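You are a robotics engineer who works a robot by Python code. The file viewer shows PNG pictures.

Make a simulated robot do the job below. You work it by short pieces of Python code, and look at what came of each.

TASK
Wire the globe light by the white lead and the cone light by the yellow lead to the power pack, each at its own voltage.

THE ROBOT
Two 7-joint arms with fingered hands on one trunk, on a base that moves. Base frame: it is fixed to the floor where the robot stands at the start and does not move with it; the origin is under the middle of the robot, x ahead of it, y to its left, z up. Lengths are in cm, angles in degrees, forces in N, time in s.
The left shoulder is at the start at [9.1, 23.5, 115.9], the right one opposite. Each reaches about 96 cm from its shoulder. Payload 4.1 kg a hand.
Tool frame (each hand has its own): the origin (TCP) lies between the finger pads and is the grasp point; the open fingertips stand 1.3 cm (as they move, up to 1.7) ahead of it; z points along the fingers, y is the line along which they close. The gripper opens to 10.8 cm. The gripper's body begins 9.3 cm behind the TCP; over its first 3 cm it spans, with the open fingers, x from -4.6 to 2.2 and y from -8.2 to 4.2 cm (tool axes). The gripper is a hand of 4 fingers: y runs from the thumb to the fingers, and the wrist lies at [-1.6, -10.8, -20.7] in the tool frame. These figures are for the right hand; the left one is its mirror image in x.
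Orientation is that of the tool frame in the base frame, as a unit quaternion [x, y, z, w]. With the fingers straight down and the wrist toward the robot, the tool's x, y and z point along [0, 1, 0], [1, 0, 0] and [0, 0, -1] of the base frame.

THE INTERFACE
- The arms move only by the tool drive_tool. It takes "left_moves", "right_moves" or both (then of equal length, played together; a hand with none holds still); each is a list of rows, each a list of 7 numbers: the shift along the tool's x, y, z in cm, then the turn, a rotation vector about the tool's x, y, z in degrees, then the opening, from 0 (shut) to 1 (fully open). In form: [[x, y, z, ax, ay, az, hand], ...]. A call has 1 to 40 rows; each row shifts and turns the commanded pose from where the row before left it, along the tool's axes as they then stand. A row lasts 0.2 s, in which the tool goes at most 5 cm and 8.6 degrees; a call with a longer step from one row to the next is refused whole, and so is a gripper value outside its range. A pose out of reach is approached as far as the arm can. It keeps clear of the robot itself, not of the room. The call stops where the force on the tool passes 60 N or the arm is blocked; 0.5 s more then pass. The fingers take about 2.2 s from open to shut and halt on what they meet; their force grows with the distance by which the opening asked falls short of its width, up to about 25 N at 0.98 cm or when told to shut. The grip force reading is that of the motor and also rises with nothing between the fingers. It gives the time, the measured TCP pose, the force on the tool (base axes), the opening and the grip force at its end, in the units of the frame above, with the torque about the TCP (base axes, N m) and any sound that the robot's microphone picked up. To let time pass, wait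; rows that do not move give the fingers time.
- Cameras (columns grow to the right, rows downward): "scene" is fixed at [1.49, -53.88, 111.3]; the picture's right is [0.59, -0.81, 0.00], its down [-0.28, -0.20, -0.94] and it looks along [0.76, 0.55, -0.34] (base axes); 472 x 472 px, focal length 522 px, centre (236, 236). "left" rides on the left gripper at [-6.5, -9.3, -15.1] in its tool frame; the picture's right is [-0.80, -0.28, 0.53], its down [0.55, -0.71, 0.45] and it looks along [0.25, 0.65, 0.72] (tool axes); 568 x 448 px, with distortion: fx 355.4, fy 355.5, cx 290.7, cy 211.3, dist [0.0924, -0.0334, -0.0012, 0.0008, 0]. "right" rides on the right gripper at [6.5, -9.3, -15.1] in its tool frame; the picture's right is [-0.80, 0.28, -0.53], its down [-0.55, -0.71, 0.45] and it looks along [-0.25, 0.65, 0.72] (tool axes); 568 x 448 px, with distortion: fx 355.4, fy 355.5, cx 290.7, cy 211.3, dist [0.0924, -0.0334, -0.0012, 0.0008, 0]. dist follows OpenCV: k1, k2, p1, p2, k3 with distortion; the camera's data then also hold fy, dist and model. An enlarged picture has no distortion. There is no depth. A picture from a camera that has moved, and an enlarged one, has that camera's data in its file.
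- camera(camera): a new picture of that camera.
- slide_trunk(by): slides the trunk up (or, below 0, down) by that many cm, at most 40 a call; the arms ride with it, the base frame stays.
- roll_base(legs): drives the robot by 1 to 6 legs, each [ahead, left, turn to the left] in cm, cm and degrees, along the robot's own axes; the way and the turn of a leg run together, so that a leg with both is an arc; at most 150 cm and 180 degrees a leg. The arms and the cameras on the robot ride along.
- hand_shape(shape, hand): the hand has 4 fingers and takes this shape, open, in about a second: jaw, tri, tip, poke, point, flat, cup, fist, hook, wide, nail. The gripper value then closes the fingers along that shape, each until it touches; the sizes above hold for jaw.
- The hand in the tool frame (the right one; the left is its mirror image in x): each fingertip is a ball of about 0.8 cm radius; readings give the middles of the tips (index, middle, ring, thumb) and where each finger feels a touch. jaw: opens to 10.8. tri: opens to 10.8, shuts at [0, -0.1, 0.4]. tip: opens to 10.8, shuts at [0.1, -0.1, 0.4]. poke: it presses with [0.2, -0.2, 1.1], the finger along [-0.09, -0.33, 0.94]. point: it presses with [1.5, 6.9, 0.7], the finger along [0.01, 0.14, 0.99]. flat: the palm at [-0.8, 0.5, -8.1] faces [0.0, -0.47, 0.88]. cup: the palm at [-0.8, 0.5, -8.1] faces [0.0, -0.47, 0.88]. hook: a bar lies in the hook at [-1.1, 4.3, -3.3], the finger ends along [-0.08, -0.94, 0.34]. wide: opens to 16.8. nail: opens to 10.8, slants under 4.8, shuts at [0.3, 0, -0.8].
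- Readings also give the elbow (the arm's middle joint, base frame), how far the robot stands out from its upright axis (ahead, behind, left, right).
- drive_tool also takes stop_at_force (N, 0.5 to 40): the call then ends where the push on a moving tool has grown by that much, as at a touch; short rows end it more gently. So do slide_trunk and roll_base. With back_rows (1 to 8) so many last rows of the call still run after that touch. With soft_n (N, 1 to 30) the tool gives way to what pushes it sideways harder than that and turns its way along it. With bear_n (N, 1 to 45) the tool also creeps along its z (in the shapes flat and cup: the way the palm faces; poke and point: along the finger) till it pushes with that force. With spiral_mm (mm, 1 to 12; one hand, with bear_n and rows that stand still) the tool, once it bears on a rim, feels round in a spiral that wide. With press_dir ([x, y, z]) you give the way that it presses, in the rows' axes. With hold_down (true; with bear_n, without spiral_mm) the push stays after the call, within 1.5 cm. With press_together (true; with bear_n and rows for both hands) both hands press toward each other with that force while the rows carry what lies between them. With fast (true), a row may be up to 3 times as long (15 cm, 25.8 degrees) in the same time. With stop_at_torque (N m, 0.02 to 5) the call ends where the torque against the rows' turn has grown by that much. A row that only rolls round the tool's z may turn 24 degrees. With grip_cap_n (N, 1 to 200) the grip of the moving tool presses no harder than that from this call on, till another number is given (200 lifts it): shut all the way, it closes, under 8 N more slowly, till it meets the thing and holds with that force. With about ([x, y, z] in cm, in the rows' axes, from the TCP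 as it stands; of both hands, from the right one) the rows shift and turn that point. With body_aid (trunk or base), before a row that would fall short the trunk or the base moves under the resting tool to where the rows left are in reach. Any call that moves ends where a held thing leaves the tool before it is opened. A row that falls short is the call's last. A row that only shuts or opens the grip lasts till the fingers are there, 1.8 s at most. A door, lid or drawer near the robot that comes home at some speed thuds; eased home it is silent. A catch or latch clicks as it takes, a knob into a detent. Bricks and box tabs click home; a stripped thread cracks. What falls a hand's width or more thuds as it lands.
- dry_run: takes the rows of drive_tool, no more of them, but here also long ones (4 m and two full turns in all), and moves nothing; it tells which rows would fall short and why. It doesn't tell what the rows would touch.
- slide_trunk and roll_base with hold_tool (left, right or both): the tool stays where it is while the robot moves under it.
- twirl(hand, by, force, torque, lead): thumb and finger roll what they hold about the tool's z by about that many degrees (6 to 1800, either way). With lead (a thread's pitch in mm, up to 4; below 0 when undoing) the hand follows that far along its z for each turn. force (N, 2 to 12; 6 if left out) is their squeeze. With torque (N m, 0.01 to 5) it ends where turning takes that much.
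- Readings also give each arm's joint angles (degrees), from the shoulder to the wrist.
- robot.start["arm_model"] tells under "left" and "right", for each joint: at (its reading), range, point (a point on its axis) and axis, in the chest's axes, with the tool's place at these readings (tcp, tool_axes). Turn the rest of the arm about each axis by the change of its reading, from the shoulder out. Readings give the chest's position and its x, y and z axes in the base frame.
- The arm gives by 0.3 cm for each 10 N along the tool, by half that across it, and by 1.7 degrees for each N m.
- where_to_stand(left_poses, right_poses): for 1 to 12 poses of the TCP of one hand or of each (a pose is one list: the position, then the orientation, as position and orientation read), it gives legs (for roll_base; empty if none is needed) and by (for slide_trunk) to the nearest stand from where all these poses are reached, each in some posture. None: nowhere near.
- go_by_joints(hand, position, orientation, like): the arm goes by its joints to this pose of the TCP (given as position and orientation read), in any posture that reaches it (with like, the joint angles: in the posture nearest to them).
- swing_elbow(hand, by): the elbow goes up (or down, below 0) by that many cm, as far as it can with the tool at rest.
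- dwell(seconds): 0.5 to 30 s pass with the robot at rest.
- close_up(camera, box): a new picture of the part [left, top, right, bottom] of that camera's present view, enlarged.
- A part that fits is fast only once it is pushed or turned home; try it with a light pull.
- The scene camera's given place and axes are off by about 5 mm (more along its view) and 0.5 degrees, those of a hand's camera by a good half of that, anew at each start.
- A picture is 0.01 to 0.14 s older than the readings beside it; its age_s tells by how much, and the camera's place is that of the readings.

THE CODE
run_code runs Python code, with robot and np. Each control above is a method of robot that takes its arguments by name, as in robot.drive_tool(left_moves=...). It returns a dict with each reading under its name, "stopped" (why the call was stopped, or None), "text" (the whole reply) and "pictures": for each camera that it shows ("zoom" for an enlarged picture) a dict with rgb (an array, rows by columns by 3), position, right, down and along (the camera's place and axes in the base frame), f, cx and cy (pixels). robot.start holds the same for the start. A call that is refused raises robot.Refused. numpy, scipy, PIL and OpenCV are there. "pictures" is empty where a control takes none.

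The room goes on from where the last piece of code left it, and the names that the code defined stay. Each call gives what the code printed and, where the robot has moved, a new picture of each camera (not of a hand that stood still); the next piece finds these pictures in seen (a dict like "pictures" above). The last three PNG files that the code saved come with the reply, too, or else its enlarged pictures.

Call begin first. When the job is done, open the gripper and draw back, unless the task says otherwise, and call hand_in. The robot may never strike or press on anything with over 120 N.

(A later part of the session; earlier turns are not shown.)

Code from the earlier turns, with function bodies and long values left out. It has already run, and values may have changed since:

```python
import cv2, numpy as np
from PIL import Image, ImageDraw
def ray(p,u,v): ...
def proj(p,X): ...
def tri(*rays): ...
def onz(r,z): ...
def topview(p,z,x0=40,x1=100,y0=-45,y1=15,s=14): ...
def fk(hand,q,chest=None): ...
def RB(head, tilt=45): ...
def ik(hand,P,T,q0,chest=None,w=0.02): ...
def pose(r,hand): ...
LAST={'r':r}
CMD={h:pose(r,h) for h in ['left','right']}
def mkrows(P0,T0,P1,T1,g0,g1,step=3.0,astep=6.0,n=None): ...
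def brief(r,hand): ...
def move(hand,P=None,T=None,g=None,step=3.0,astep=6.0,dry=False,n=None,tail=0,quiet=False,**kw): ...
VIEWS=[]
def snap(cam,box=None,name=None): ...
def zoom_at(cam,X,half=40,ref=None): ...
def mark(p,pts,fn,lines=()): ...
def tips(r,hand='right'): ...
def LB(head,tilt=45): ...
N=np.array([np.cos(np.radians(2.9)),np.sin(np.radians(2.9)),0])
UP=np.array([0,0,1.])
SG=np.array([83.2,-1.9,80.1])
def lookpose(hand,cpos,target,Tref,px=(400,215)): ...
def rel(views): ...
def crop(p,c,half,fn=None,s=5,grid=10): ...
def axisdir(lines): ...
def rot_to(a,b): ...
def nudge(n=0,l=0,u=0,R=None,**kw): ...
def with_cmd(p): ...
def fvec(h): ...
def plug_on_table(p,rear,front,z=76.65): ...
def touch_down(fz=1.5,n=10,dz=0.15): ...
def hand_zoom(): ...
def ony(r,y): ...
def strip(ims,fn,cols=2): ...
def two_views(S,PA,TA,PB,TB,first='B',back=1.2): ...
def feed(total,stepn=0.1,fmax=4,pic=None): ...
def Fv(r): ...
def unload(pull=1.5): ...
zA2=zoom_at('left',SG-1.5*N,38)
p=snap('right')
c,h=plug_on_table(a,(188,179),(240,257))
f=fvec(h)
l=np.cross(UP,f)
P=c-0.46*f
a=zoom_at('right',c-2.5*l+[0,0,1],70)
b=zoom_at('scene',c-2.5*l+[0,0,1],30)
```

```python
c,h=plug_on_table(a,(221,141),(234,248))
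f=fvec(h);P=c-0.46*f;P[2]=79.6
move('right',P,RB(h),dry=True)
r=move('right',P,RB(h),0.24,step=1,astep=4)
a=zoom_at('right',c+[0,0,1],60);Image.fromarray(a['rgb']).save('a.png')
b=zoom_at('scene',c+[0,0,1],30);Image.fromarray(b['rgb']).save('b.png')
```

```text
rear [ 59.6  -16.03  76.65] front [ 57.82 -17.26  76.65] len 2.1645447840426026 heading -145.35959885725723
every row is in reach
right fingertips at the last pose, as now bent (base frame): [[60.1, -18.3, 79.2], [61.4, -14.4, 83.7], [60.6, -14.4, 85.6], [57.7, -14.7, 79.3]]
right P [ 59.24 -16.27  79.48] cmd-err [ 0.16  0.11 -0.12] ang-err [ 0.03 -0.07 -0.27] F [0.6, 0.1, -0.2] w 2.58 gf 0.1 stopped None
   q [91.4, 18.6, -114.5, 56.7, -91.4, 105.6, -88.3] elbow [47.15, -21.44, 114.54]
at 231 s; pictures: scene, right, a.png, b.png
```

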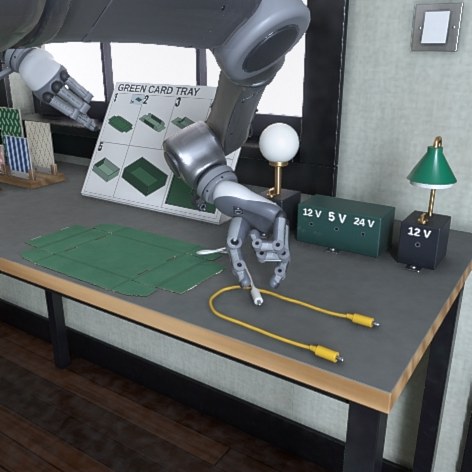

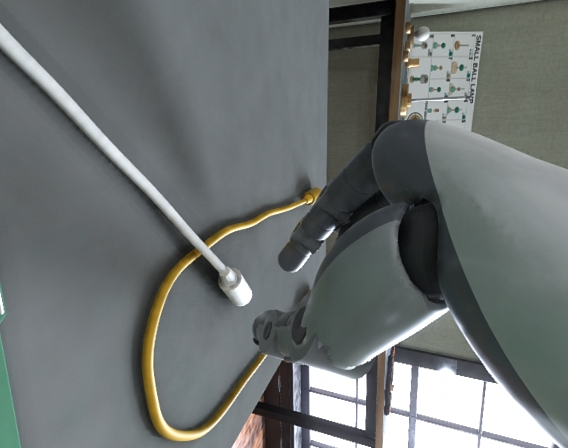

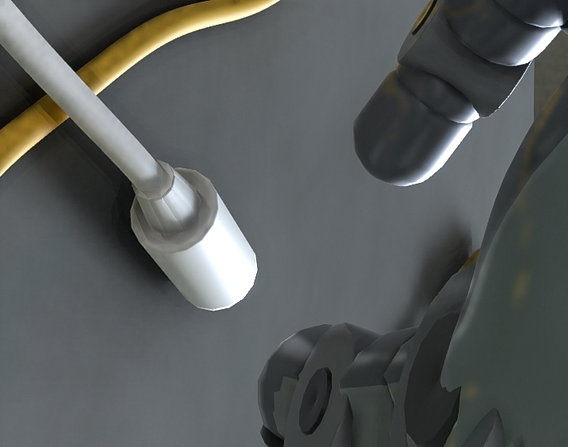

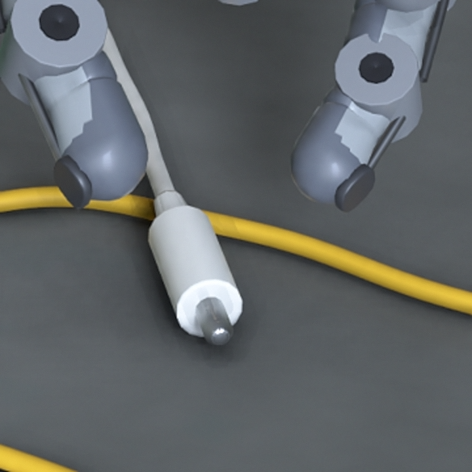

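```python
rv=[p for p in VIEWS if p['cam']=='right' and p['f']>1000]
v1,v2=rv[-2],rv[-1]
A=tri(ray(with_cmd(v1),221,141),ray(with_cmd(v2),174,208),ray(b,179+21,233-7));B=tri(ray(with_cmd(v1),234,248),ray(with_cmd(v2),219,276),ray(b,209+21,310-7))
print(A,B);d=B[0]-A[0];print(np.linalg.norm(d),np.degrees(np.arctan2(d[1],d[0])),np.degrees(np.arcsin(d[2]/np.linalg.norm(d))))
A2=tri(ray(with_cmd(v1),221,141),ray(with_cmd(v2),174,208));B2=tri(ray(with_cmd(v1),234,248),ray(with_cmd(v2),219,276));print(A2,B2)
plug_on_table(v2,(174,208),(219,276))
```

```text
(array([ 59.53, -15.25,  77.04]), [0.02, 0.13, 0.11]) (array([ 57.77, -17.08,  76.72]), [0.05, 0.17, 0.12])
2.5592960820355386 -133.98948149249546 -7.047836509781144
(array([ 59.53, -15.02,  77.12]), [0.05, 0.05]) (array([ 57.83, -16.61,  76.92]), [0.04, 0.04])
rear [ 59.2  -15.73  76.65] front [ 57.61 -17.03  76.65] len 2.0466930251010327 heading -140.73260564822795
at 231 s; pictures: none, as the robot has not moved
```

```python
c=(A[0]+B[0])/2;h=-134.5;f=fvec(h);P=c-0.42*f;P[2]=79
r=move('right',P,RB(h),0.23,step=0.6,astep=4,quiet=True);P[2]=77.5
r=move('right',P,RB(h),0.23,step=0.5,stop_at_force=2.5)
r=touch_down()
a=hand_zoom();Image.fromarray(a['rgb']).save('a.png')
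b=zoom_at('scene',c+[0,0,1],30);Image.fromarray(b['rgb']).save('b.png')
```

```text
right P [ 59.11 -15.83  77.33] cmd-err [ 0.17  0.03 -0.17] ang-err [ 0.1  -0.11 -0.19] F [0.5, 0.1, 0.3] w 2.45 gf 0.1 stopped None
   q [91.7, 17.4, -115.9, 62.1, -96.5, 100.5, -89.6] elbow [47.53, -21.11, 114.87]
[ 58.94 -15.86  77.35] [-0.14, -0.14, 0.19] None
[ 58.94 -15.86  77.2 ] [-0.28, 0.01, 0.38] [[0.32, 2.18, 1.35], None, None, None]
[ 58.94 -15.86  77.05] [0.26, 0.72, 3.93] [[0.3, 2.07, 1.36], None, None, [0.24, -2.51, 1.28]]
at 236 s; pictures: scene, right, a.png, b.png
```

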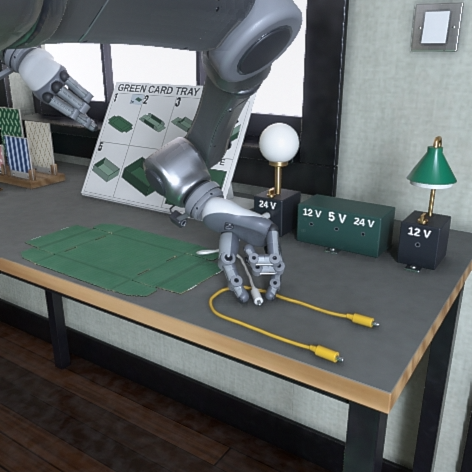

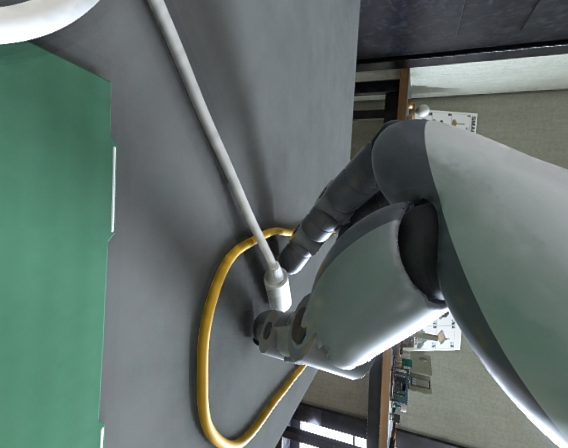

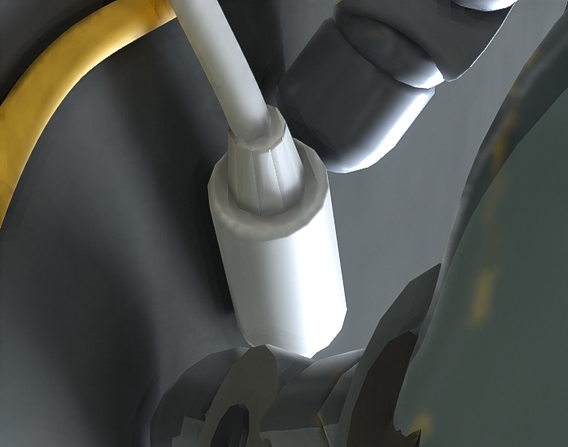

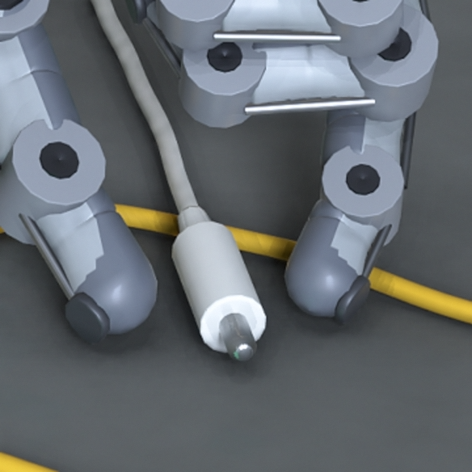

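```python
r=move('right',CMD['right'][0]+[0,0,0.05],None,None,tail=1,quiet=True)
r=move('right',None,None,0.0,tail=4,grip_cap_n=6)
b=zoom_at('scene',c+[0,0,1],30);ims=[crop(b,(230,280),120,None,2,20)]
r=move('right',None,None,0.0,tail=3,grip_cap_n=14)
r=move('right',CMD['right'][0]+[0,0,2],None,None,step=0.5,tail=2)
print(r['right_fingertips'],r.get('right_touch'))
b=zoom_at('scene',c+[0,0,3],30);ims.append(crop(b,(230,280),120,None,2,20));strip(ims,'b.png')
a=hand_zoom();Image.fromarray(a['rgb']).save('a.png')
```

```text
right P [ 59.28 -15.86  77.08] cmd-err [ 0.34  0.   -0.02] ang-err [-0.06 -0.29 -0.09] F [0.73, -0.71, 4.95] w 0.39 gf 5.8 stopped None
   q [91.5, 17.2, -116.0, 61.7, -96.7, 100.5, -89.7] elbow [47.54, -20.91, 114.67]
right P [ 59.07 -15.91  77.47] cmd-err [ 0.13 -0.05  0.37] ang-err [-0.4  -0.37 -0.36] F [-0.42, -2.33, 7.3] w 0.48 gf 14.3 stopped None
   q [91.5, 17.2, -116.1, 61.6, -96.7, 100.7, -89.7] elbow [47.54, -20.91, 114.67]
right P [ 59.06 -15.83  79.18] cmd-err [0.12 0.03 0.08] ang-err [ 0.18 -0.19 -0.08] F [0.13, -0.03, -0.06] w 0.53 gf 6.6 stopped None
   q [93.2, 18.7, -115.5, 64.2, -96.0, 101.3, -89.4] elbow [47.5, -21.67, 115.78]
[[0.17, 0.96, 0.51], [-0.91, -0.18, -6.41], [-2.67, -0.4, -7.24], [0.05, -1.24, 0.36]] [[0.24, 0.46, 0.48], None, None, [0.09, -0.68, 0.39]]
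at 241 s; pictures: scene, right, b.png, a.png
```

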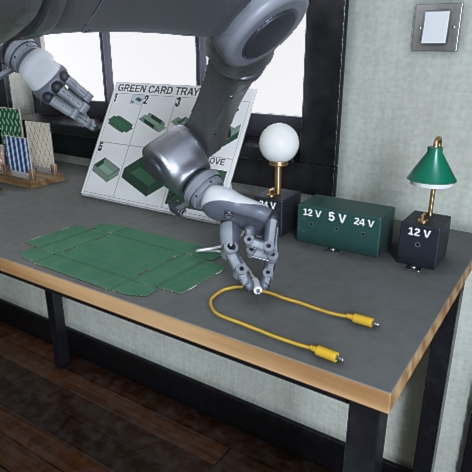

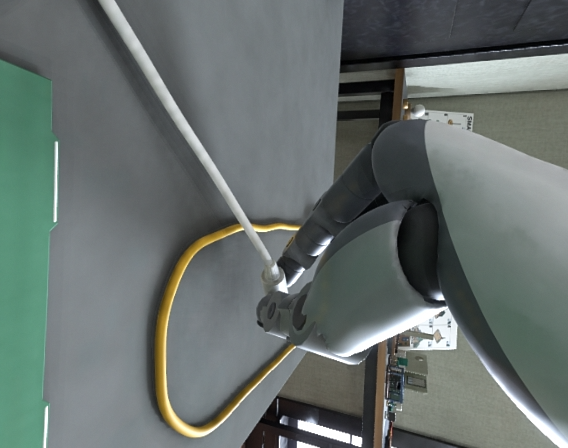

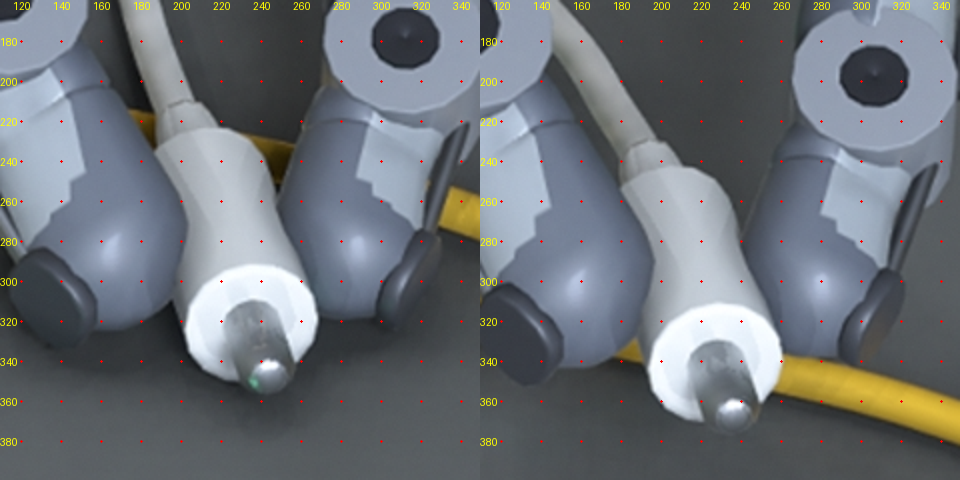

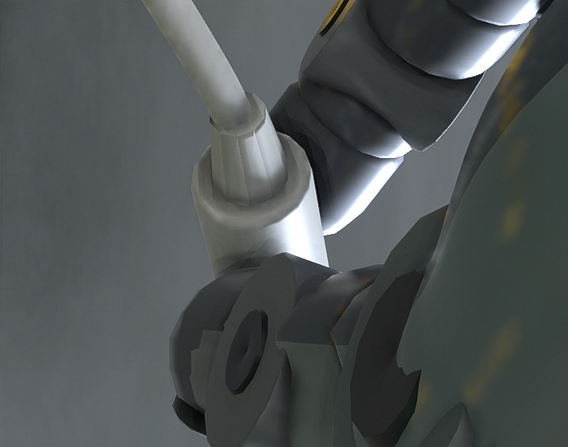

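```python
r=move('right',None,None,0.0,tail=2,grip_cap_n=25,quiet=True)
r=move('right',[63,-17,81],RB(-94),step=1,astep=4)
print(r['right_fingertips'],r.get('right_touch'))
PL2,TL2=lookpose('left',np.array([66,38,90.]),[63,-17,80.5],LB(-45));print(PL2)
r=move('left',PL2,TL2,stop_at_force=6,quiet=True)
zl=zoom_at('left',[63,-17,80.5],38);crop(zl,(330,220),90,'a.png',4,20)
b=zoom_at('scene',[63,-17,80.5],30);Image.fromarray(b['rgb']).save('b.png')
```

```text
right P [ 63.12 -16.96  81.02] cmd-err [0.12 0.04 0.02] ang-err [-0.01 -0.22 -0.12] F [-0.5, 0.3, -0.4] w 0.48 gf 11.5 stopped None
   q [101.9, 24.2, -120.5, 87.9, -116.8, 83.1, -98.4] elbow [46.71, -23.36, 122.82]
[[0.17, 0.96, 0.51], [-0.9, -0.15, -6.22], [-2.7, -0.39, -7.15], [0.06, -1.13, 0.29]] [[0.18, 0.62, 0.46], None, None, [0.14, -0.63, 0.39]]
[68.32 19.39 92.29]
at 249 s; pictures: scene, right, left, a.png, b.png
```

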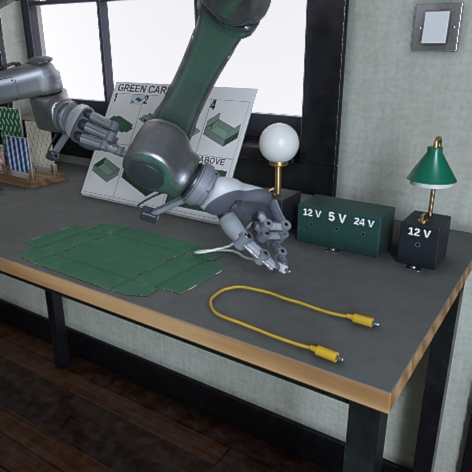

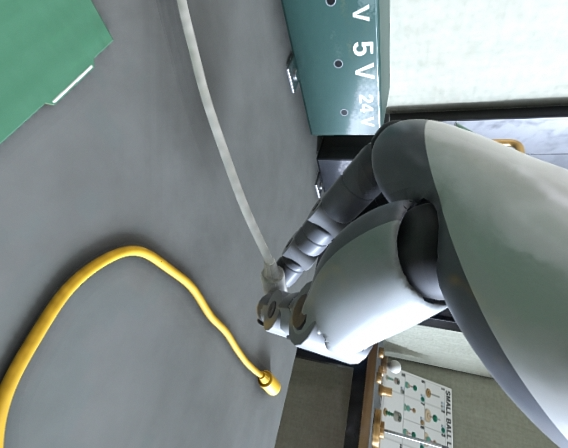

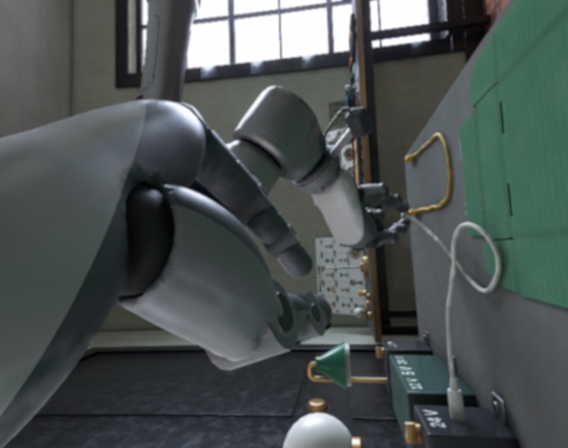

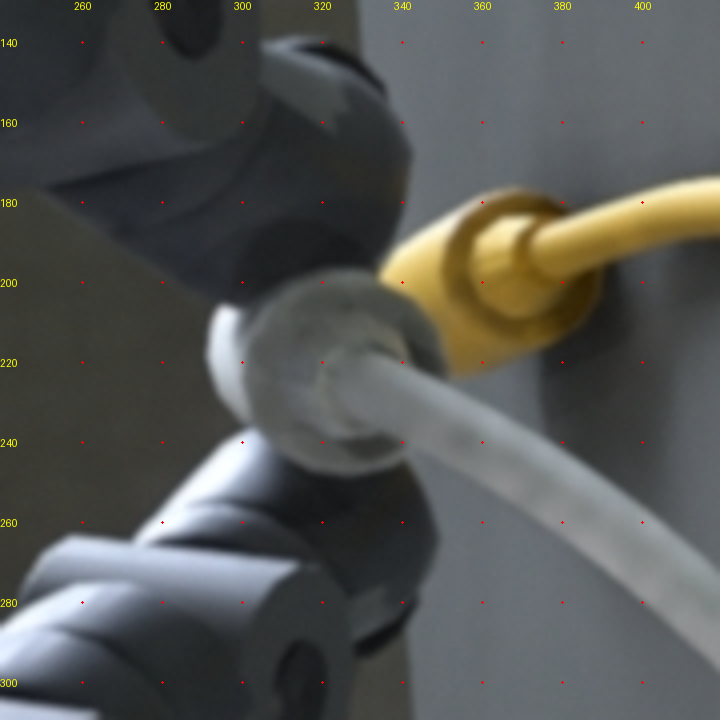

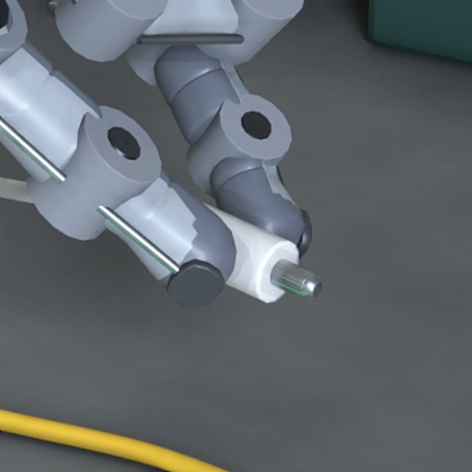

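```python
r=move('left',[64,20,98],LB(-30),quiet=True)
r=move('right',[68,-19,85],RB(-55,48),step=1.5,astep=4,quiet=True)
r=move('right',[75,-21,83],RB(-10,50),step=1.5,astep=4)
r=move('right',[79,-21.2,81],RB(3,51),step=1,astep=4,stop_at_force=3)
print(r['right_fingertips'],r.get('right_touch'))
S24=np.array([84.3,-20.7,79.8])
PA,TA=lookpose('left',np.array([63,9,92.]),S24-N,LB(-25))
PB,TB=lookpose('left',np.array([67,2,112.]),S24-N,LB(-25))
for P,T in [(PA,TA),(PB,TB)]:
    print(P,T[:,2],P+T@np.array([1.6,-10.8,-20.7]),P+T@np.array([3.7,4,-4]),P+T@np.array([5,0,-10]))
    q,e=ik('left',P,T,np.array(r['left_joint angles']));print(q,e,fk('left',q)[2][3])
```

```text
right P [ 75.12 -21.09  82.91] cmd-err [ 0.12 -0.09 -0.09] ang-err [-0.29 -0.12 -0.26] F [-0.5, 0.1, -0.1] w 0.53 gf 11.2 stopped None
   q [84.2, 59.1, -102.8, 93.5, -165.0, 12.2, -155.3] elbow [39.52, -46.81, 119.54]
right P [ 79.25 -21.31  80.99] cmd-err [ 0.25 -0.11 -0.01] ang-err [ 0.21 -0.33 -0.24] F [-0.2, 0.3, -0.5] w 0.45 gf 11.2 stopped None
   q [82.5, 54.0, -104.9, 75.7, -164.9, -11.7, -162.1] elbow [41.58, -44.4, 117.41]
[[0.07, 0.88, 0.55], [-0.9, -0.15, -6.22], [-2.64, -0.37, -7.16], [0.12, -1.03, 0.3]] [[0.31, 0.48, 0.59], None, None, [0.26, -0.63, 0.48]]
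[75.67 -5.01 91.77] [ 0.82 -0.33 -0.47] [ 62.88  12.01 101.49] [73.01 -7.57 97.44] [ 69.98  -1.84 100.86]
[ 54.9   33.89 -56.77  95.86  55.24 -23.5  -56.26] 3.330251635207924e-05 [40.35 37.68 98.42]
[ 78.23  -9.81 102.45] [ 0.65 -0.05 -0.76] [ 69.47   0.52 121.54] [ 76.91 -14.73 106.9 ] [ 75.23 -11.26 113.13]
[ 86.1   25.51 -62.27  75.48  82.73 -57.26 -59.8 ] 0.00016264427424163942 [ 47.42  26.31 115.91]
at 259 s; pictures: scene, right, left
```

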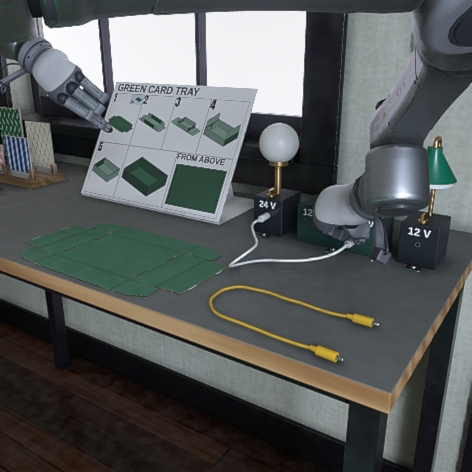

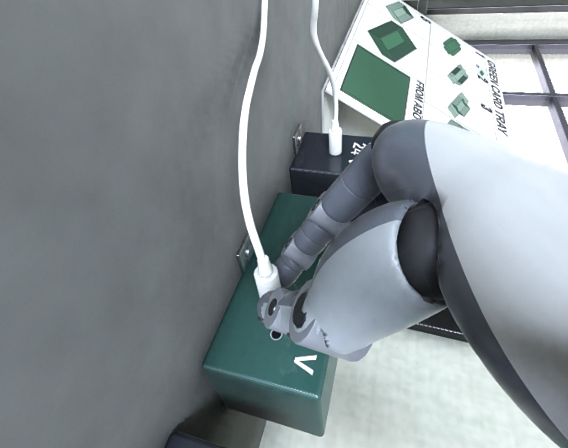

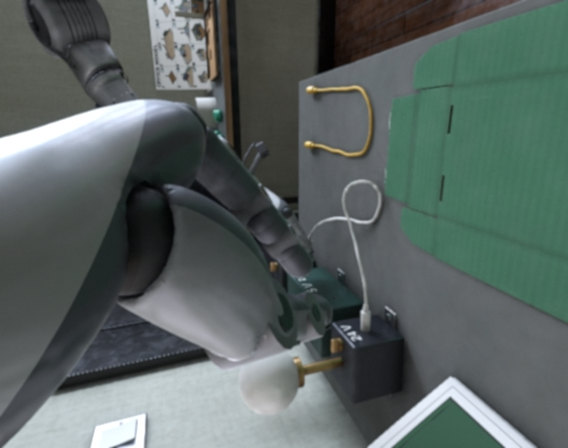

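```python
zr=hand_zoom()
r=move('left',[70,4,98],LB(-25),quiet=True,stop_at_force=6)
zA,zB=two_views(S24,PA,TA,PB,TB,first='A',back=2.2)
print(LAST['r']['right_touch'],LAST['r']['right_gripper_force'])
Image.fromarray(zA['rgb']).save('a.png');Image.fromarray(zB['rgb']).save('b.png');crop(zr,(250,200),110,'c.png',3)
```

```text
left P [67.26 11.13 97.62] cmd-err [-2.74  7.13 -0.38] ang-err [ 0.23 -0.47 -2.42] F [0.2, -0.2, 0.6] w 1.15 gf 0.1 stopped stopped in row 4 (right hand): the held thing left the tool; the commanded pose is now the measured one
   q [63.9, 62.9, -55.2, 112.6, 102.6, -41.8, -78.4] elbow [35.57, 51.3, 112.23]
Traceback (most recent call last):
  File "code59", line 5, in <module>
    print(LAST['r']['right_touch'],LAST['r']['right_gripper_force'])
          ~~~~~~~~~^^^^^^^^^^^^^^^
KeyError: 'right_touch'
at 269 s; pictures: scene, right, left, 367_zoom.png, 371_zoom.png, 374_zoom.png
```

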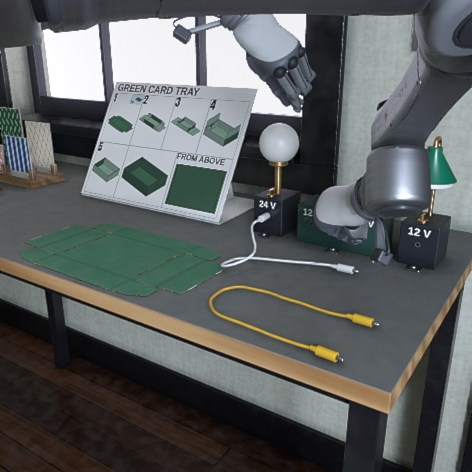

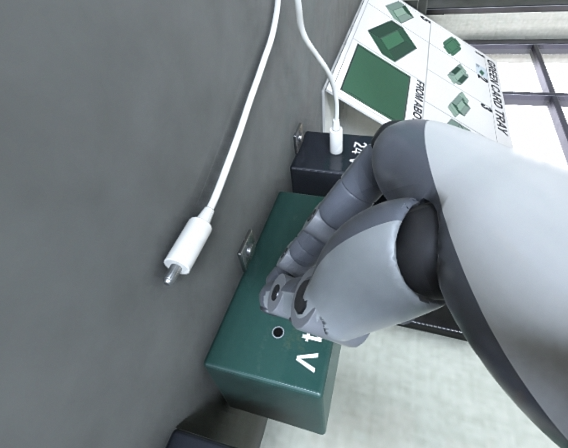

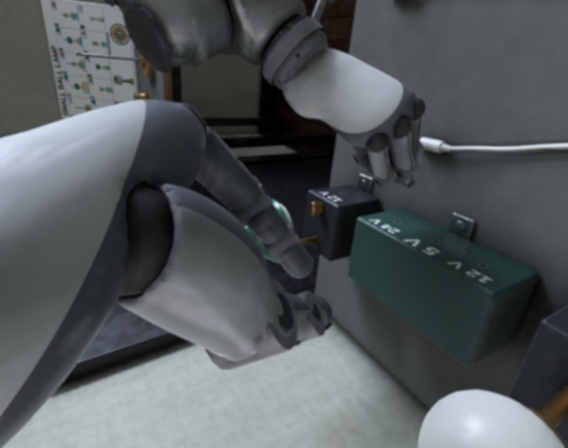

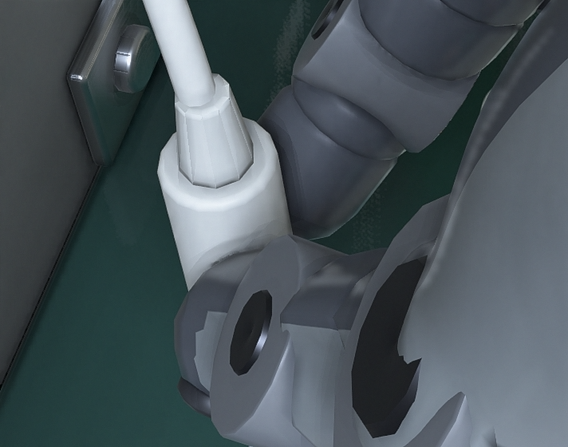

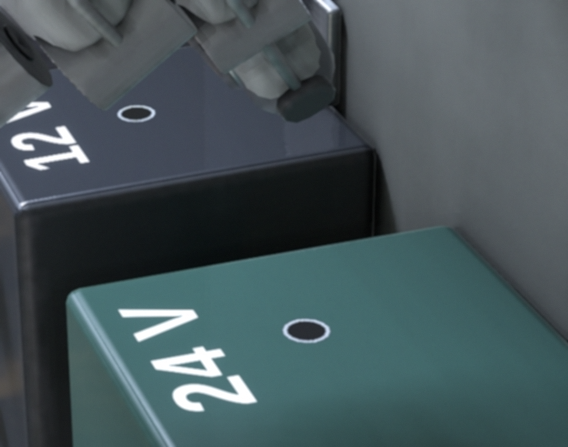

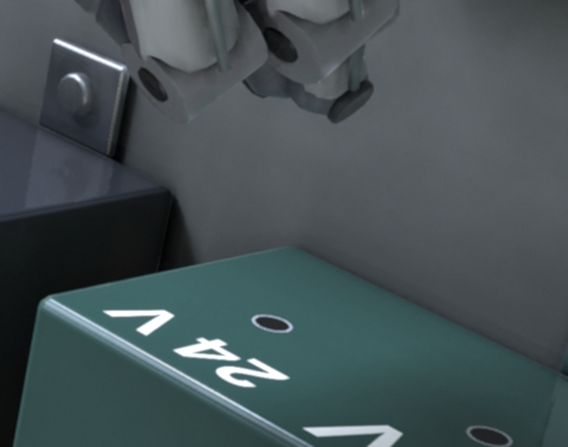

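```python
r=move('left',[62,14,104],LB(-50,25),quiet=True)
r=move('right',[73,-22,88],RB(-20,45),0.24,step=2,quiet=True)
r=move('right',[72,-21,92],RB(-75,25),0.24,step=2)
p=snap('right');topview(with_cmd(p),76.3,x0=50,x1=88,y0=-34,y1=8,s=18).save('t1.png')
PT,TT=lookpose('left',np.array([56,14,118.]),[70,-6,76],LB(-60,10),px=(420,215));print(PT)
r=move('left',PT,TT)
p2=snap('left',[300,110,560,315]);topview(with_cmd(p2),76.3,x0=50,x1=88,y0=-34,y1=8,s=18).save('t2.png')
b=snap('scene',[200,185,380,310]);Image.fromarray(b['rgb']).save('b.png')
```

```text
right P [ 72.27 -21.31  92.01] cmd-err [ 0.27 -0.31  0.01] ang-err [ 0.14 -0.65 -0.38] F [0.0, -0.6, -0.4] w 2.7 gf 0.0 stopped None
   q [95.5, 53.3, -97.6, 90.9, -122.5, 60.8, -130.8] elbow [41.86, -41.39, 126.01]
[ 64.28   1.58 106.42]
left P [ 64.14   1.79 106.39] cmd-err [-0.14  0.21 -0.03] ang-err [0.26 0.55 0.36] F [-0.1, -0.1, -0.2] w 1.15 gf 0.1 stopped None
   q [80.6, 46.9, -54.9, 113.9, 87.8, -72.9, -62.2] elbow [43.59, 40.58, 118.19]
at 279 s; pictures: scene, right, left, t1.png, t2.png, b.png
```

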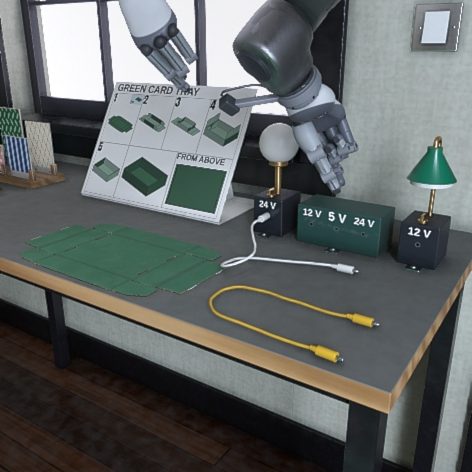

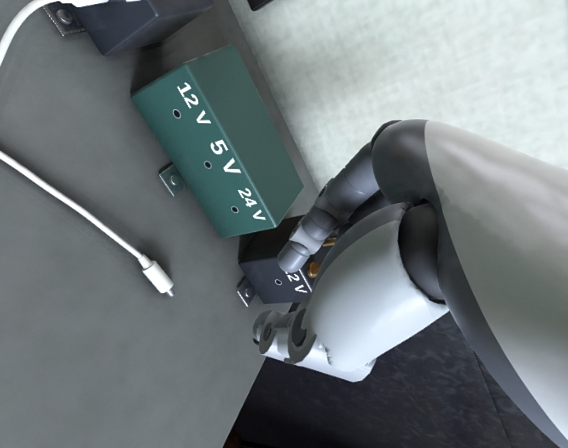

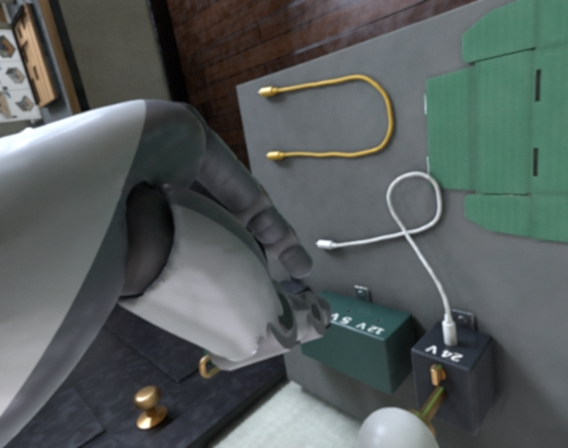

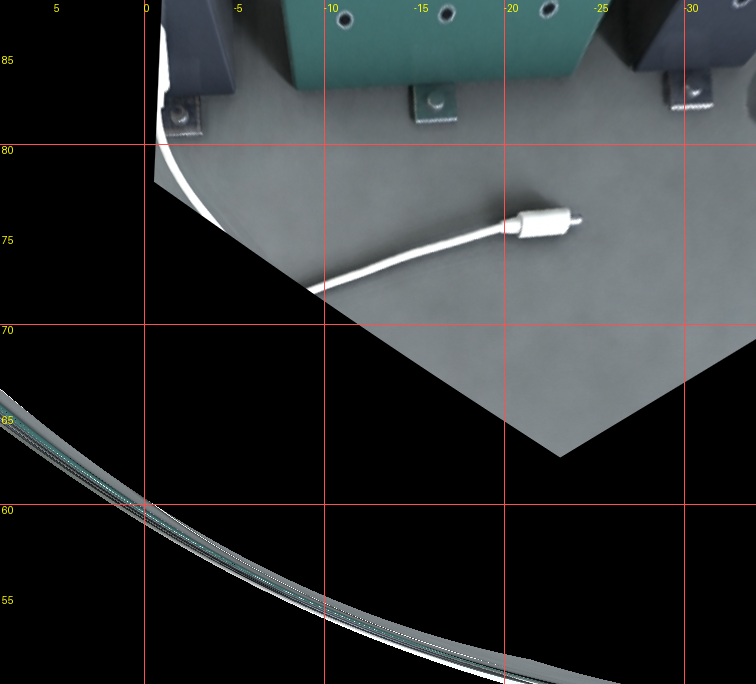

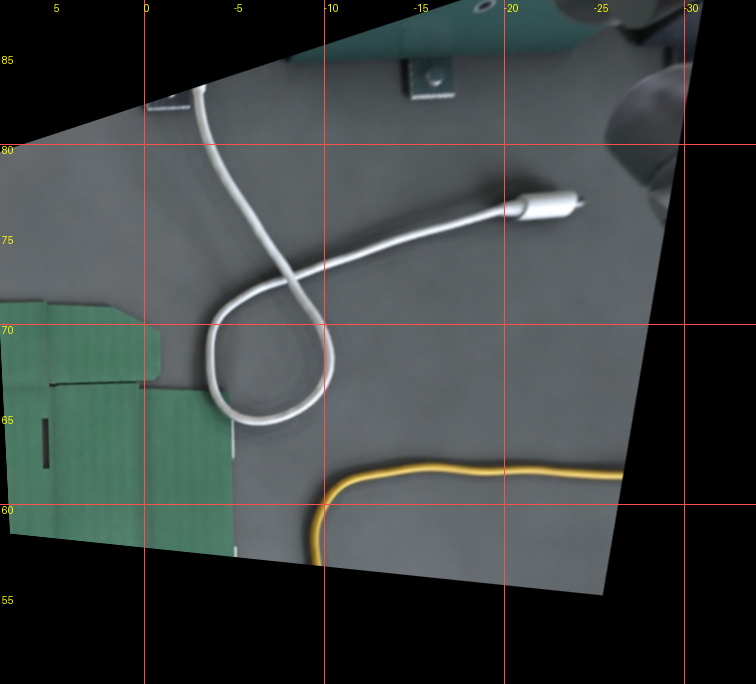

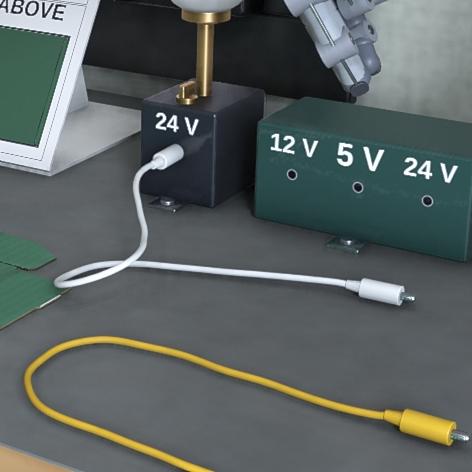

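```python
r=move('left',[64,22,98],LB(-30),quiet=True)
r=move('right',[75.5,-21.6,80],RB(-86),0.24,step=1.5,astep=5,stop_at_force=4)
a=zoom_at('right',[75.6,-22,77.5],60);Image.fromarray(a['rgb']).save('a.png')
b=zoom_at('scene',[75.6,-22,78],30);Image.fromarray(b['rgb']).save('b.png')
```

```text
right P [ 75.81 -21.62  79.81] cmd-err [ 0.31 -0.02 -0.19] ang-err [ 0.08 -0.28 -0.02] F [0.1, 0.0, -0.8] w 2.7 gf 0.0 stopped None
   q [87.6, 30.3, -105.5, 68.5, -134.7, 73.8, -123.3] elbow [47.05, -29.59, 116.35]
at 288 s; pictures: scene, right, left, a.png, b.png
```

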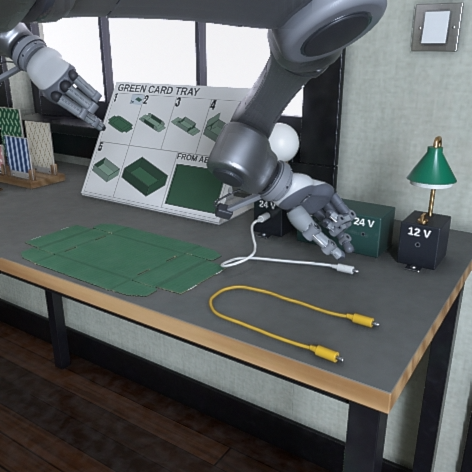

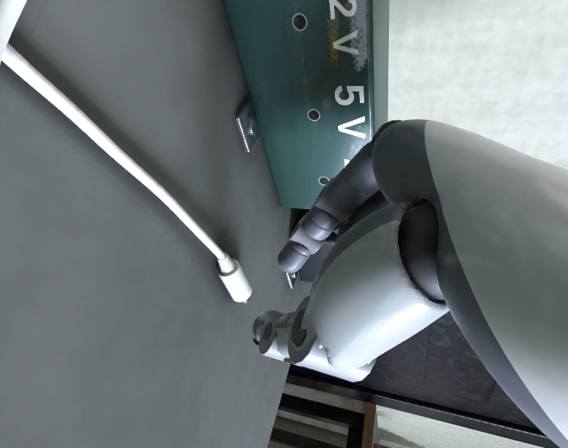

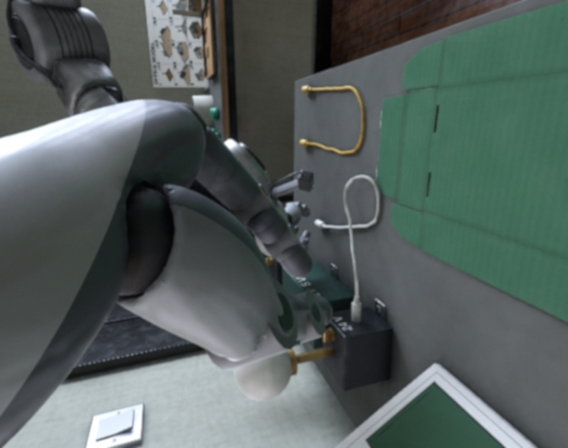

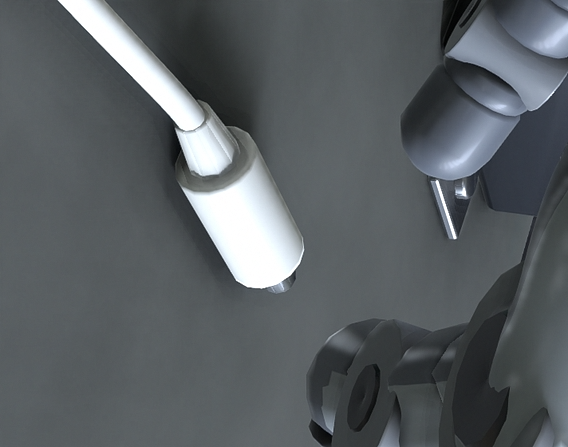

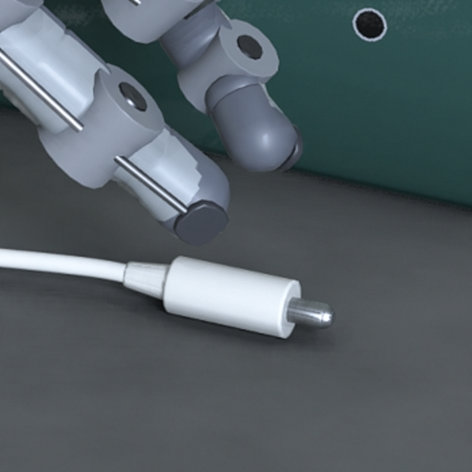

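```python
c,h=plug_on_table(a,(215,158),(268,258))
def pick(c,h,back=0.46,cap=6,tilt=45):
    f=fvec(h);P=c-back*f;P[2]=78.8
    move('right',P,RB(h,tilt),0.23,step=0.6,astep=4,quiet=True);P[2]=77.5
    r=move('right',P,RB(h,tilt),0.23,step=0.5,stop_at_force=2.5,quiet=True)
    if r['stopped']: return r
    r=touch_down()
    a=hand_zoom();ims=[crop(a,(270,230),200,None,1,40)]
    b=zoom_at('scene',c+[0,0,1],30);ims.append(crop(b,(236,256),200,None,1,40))
    move('right',CMD['right'][0]+[0,0,0.05],None,None,tail=1,quiet=True)
    r=move('right',None,None,0.0,tail=4,grip_cap_n=cap)
    r=move('right',CMD['right'][0]+[0,0,1.5],None,None,step=0.5,tail=2)
    print(r['right_fingertips'],r.get('right_touch'))
    a=hand_zoom();ims.append(crop(a,(270,230),200,None,1,40))
    b=zoom_at('scene',c+[0,0,2.5],30);ims.append(crop(b,(236,256),200,None,1,40))
    strip(ims,'a.png');return r
r=pick(c,h,cap=8)
CMD['right']=(CMD['right'][0]+np.array([0.25,-0.08,-0.03]),CMD['right'][1])
```

```text
rear [ 75.66 -21.1   76.65] front [ 75.87 -23.79  76.65] len 2.699674082198549 heading -85.41972537419248
[ 75.73 -21.99  77.35] [0.07, -0.26, -0.2] None
[ 75.73 -21.99  77.2 ] [0.08, -0.07, -0.11] None
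[ 75.73 -21.99  77.05] [0.14, -0.02, 2.1] [[0.24, 2.19, 1.34], None, None, None]
right P [ 76.04 -22.04  77.35] cmd-err [ 0.31 -0.05  0.25] ang-err [-0.02 -0.35 -0.13] F [0.47, 0.25, 2.25] w 0.53 gf 7.9 stopped None
   q [85.3, 29.0, -106.3, 65.8, -136.3, 71.6, -122.8] elbow [46.91, -29.05, 114.39]
right P [ 75.99 -21.98  78.64] cmd-err [0.26 0.01 0.04] ang-err [-0.02 -0.35 -0.13] F [-0.22, 0.34, -0.02] w 0.55 gf 3.9 stopped None
   q [86.6, 29.9, -106.1, 67.3, -135.5, 72.3, -123.1] elbow [47.19, -29.37, 115.81]
[[0.12, 0.83, 0.5], [-0.9, -0.44, -5.89], [-2.75, -0.52, -6.76], [-0.06, -1.48, 0.32]] [[0.24, 0.31, 0.55], None, None, [0.24, -0.77, 0.5]]
at 297 s; pictures: scene, right, a.png
```

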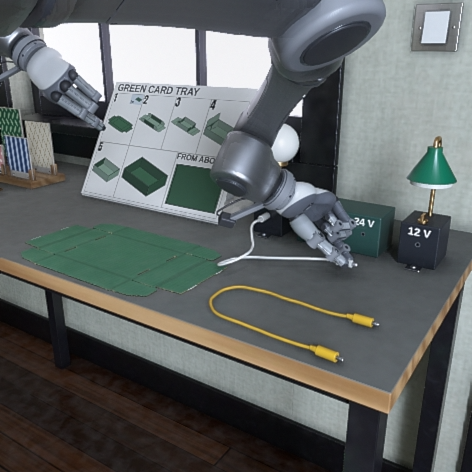

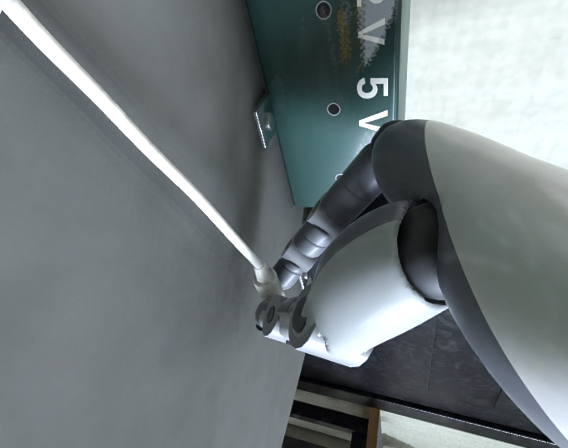

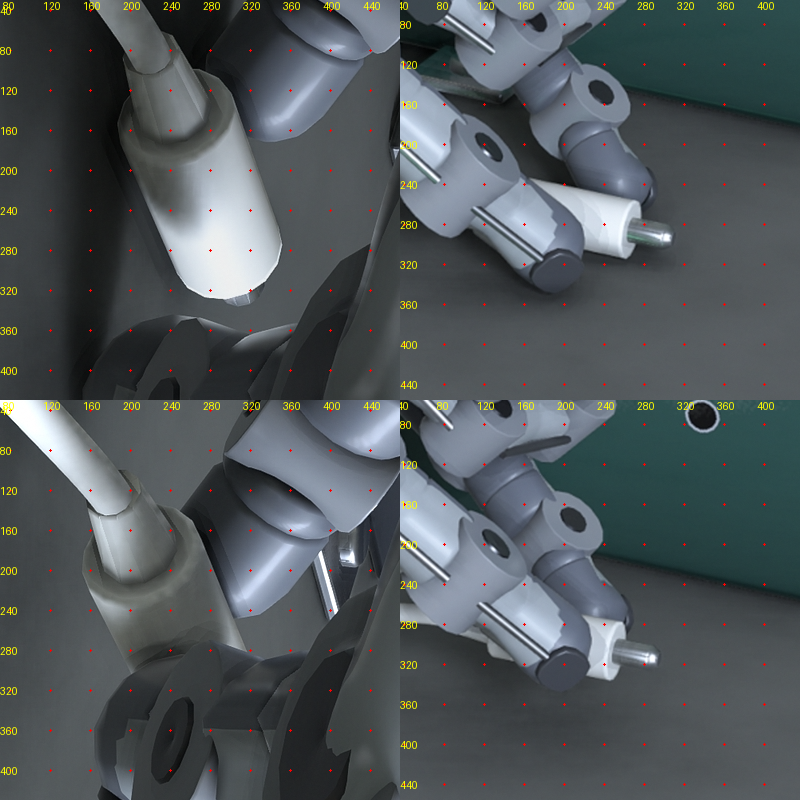

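```python
r=move('right',[68,-21.5,79.5],RB(-88),step=1,quiet=True)
r=move('right',[61.9,-20.3,78.3],RB(-90),step=0.8)
print(r.get('right_touch'))
PL2,TL2=lookpose('left',np.array([62.5,33,90.]),[61.9,-20,77.5],LB(-45));print(PL2)
r=move('left',PL2,TL2,stop_at_force=6,quiet=True)
zl=zoom_at('left',[61.9,-20,77.5],38);crop(zl,(340,220),90,'a.png',4,10)
b=zoom_at('scene',[61.9,-20.3,77.5],30);Image.fromarray(b['rgb']).save('b.png')
a=hand_zoom();Image.fromarray(a['rgb']).save('c.png')
```

```text
right P [ 61.87 -20.1   78.12] cmd-err [-0.03  0.2  -0.18] ang-err [ 0.28 -0.57 -0.11] F [-0.7, -0.7, -0.2] w 0.67 gf 3.0 stopped None
   q [89.4, 32.9, -108.5, 95.0, -134.0, 91.2, -102.6] elbow [46.84, -31.14, 117.0]
[[0.29, 0.43, 0.7], None, None, [0.17, -0.77, 0.52]]
[65.53 14.4  91.21]
at 305 s; pictures: scene, right, left, a.png, b.png, c.png
```

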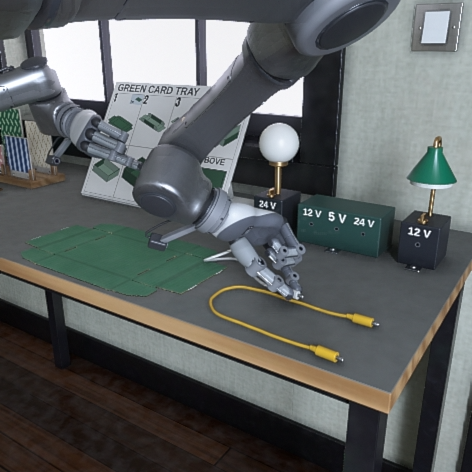

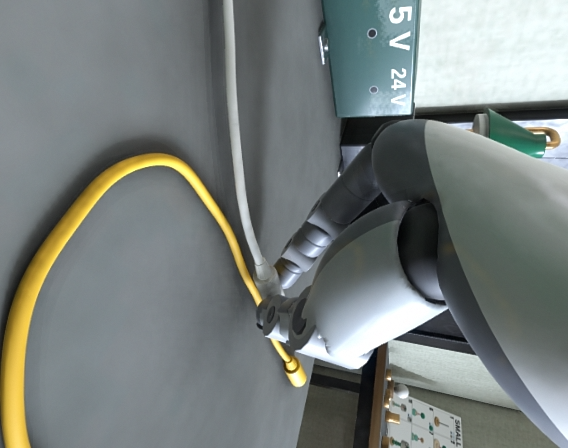

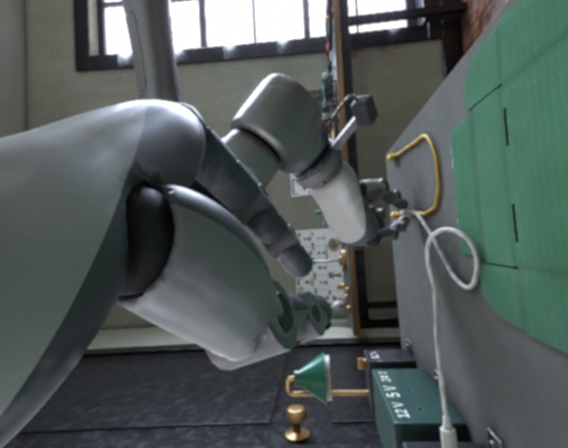

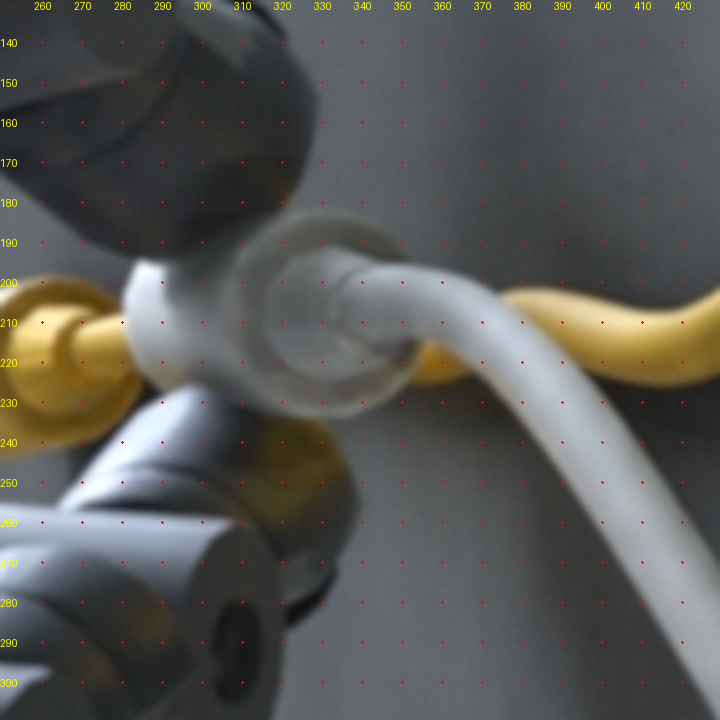

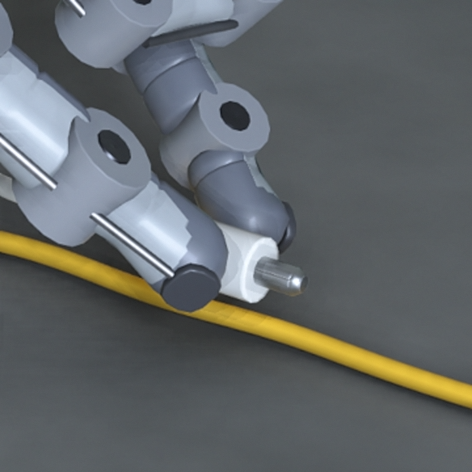

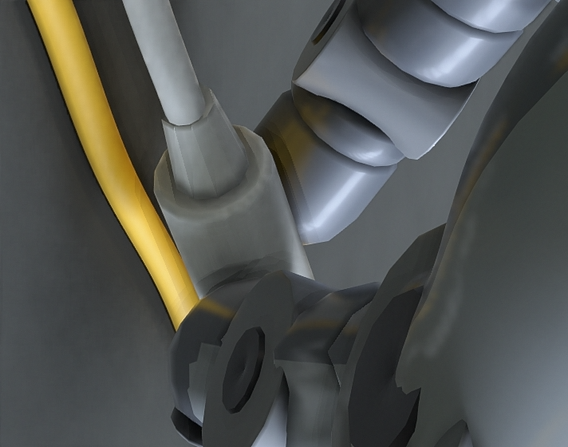

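```python
def behind(X):
    zl=zoom_at('left',X,38);return crop(zl,(335,220),80,None,3,20)
X0=[61.9,-20,77.5]
r=move('right',[62.08,-20.3,77.9],None,step=0.4,quiet=True)
ims=[behind(X0)]
r=touch_down(fz=0.8,n=3)
ims.append(behind(X0))
r=move('right',None,None,0.11,tail=3)
print(r['right_fingertips'],r.get('right_touch'))
ims.append(behind(X0))
b=zoom_at('scene',[61.9,-20.3,77.5],30);ims.append(crop(b,(236,256),120,None,2,20))
strip(ims,'a.png')
```

```text
[ 62.08 -20.3   77.75] [-0.12, -0.49, 0.45] [[0.26, 0.36, 0.63], None, None, [0.15, -0.83, 0.54]]
[ 62.08 -20.3   77.6 ] [-0.54, -0.79, 3.63] [[0.21, 0.34, 0.62], None, None, [0.14, -0.8, 0.51]]
right P [ 62.01 -20.18  77.65] cmd-err [-0.07  0.12  0.05] ang-err [ 0.18 -0.47 -0.07] F [-0.05, -0.3, 0.55] w 1.06 gf 0.1 stopped None
   q [88.8, 32.4, -108.7, 94.1, -134.3, 90.9, -102.5] elbow [46.93, -30.24, 116.68]
[[0.1, 1.22, 0.52], [-0.89, -0.24, -6.33], [-2.66, -0.34, -7.17], [0.01, -1.72, 0.31]] None
at 311 s; pictures: scene, right, a.png
```

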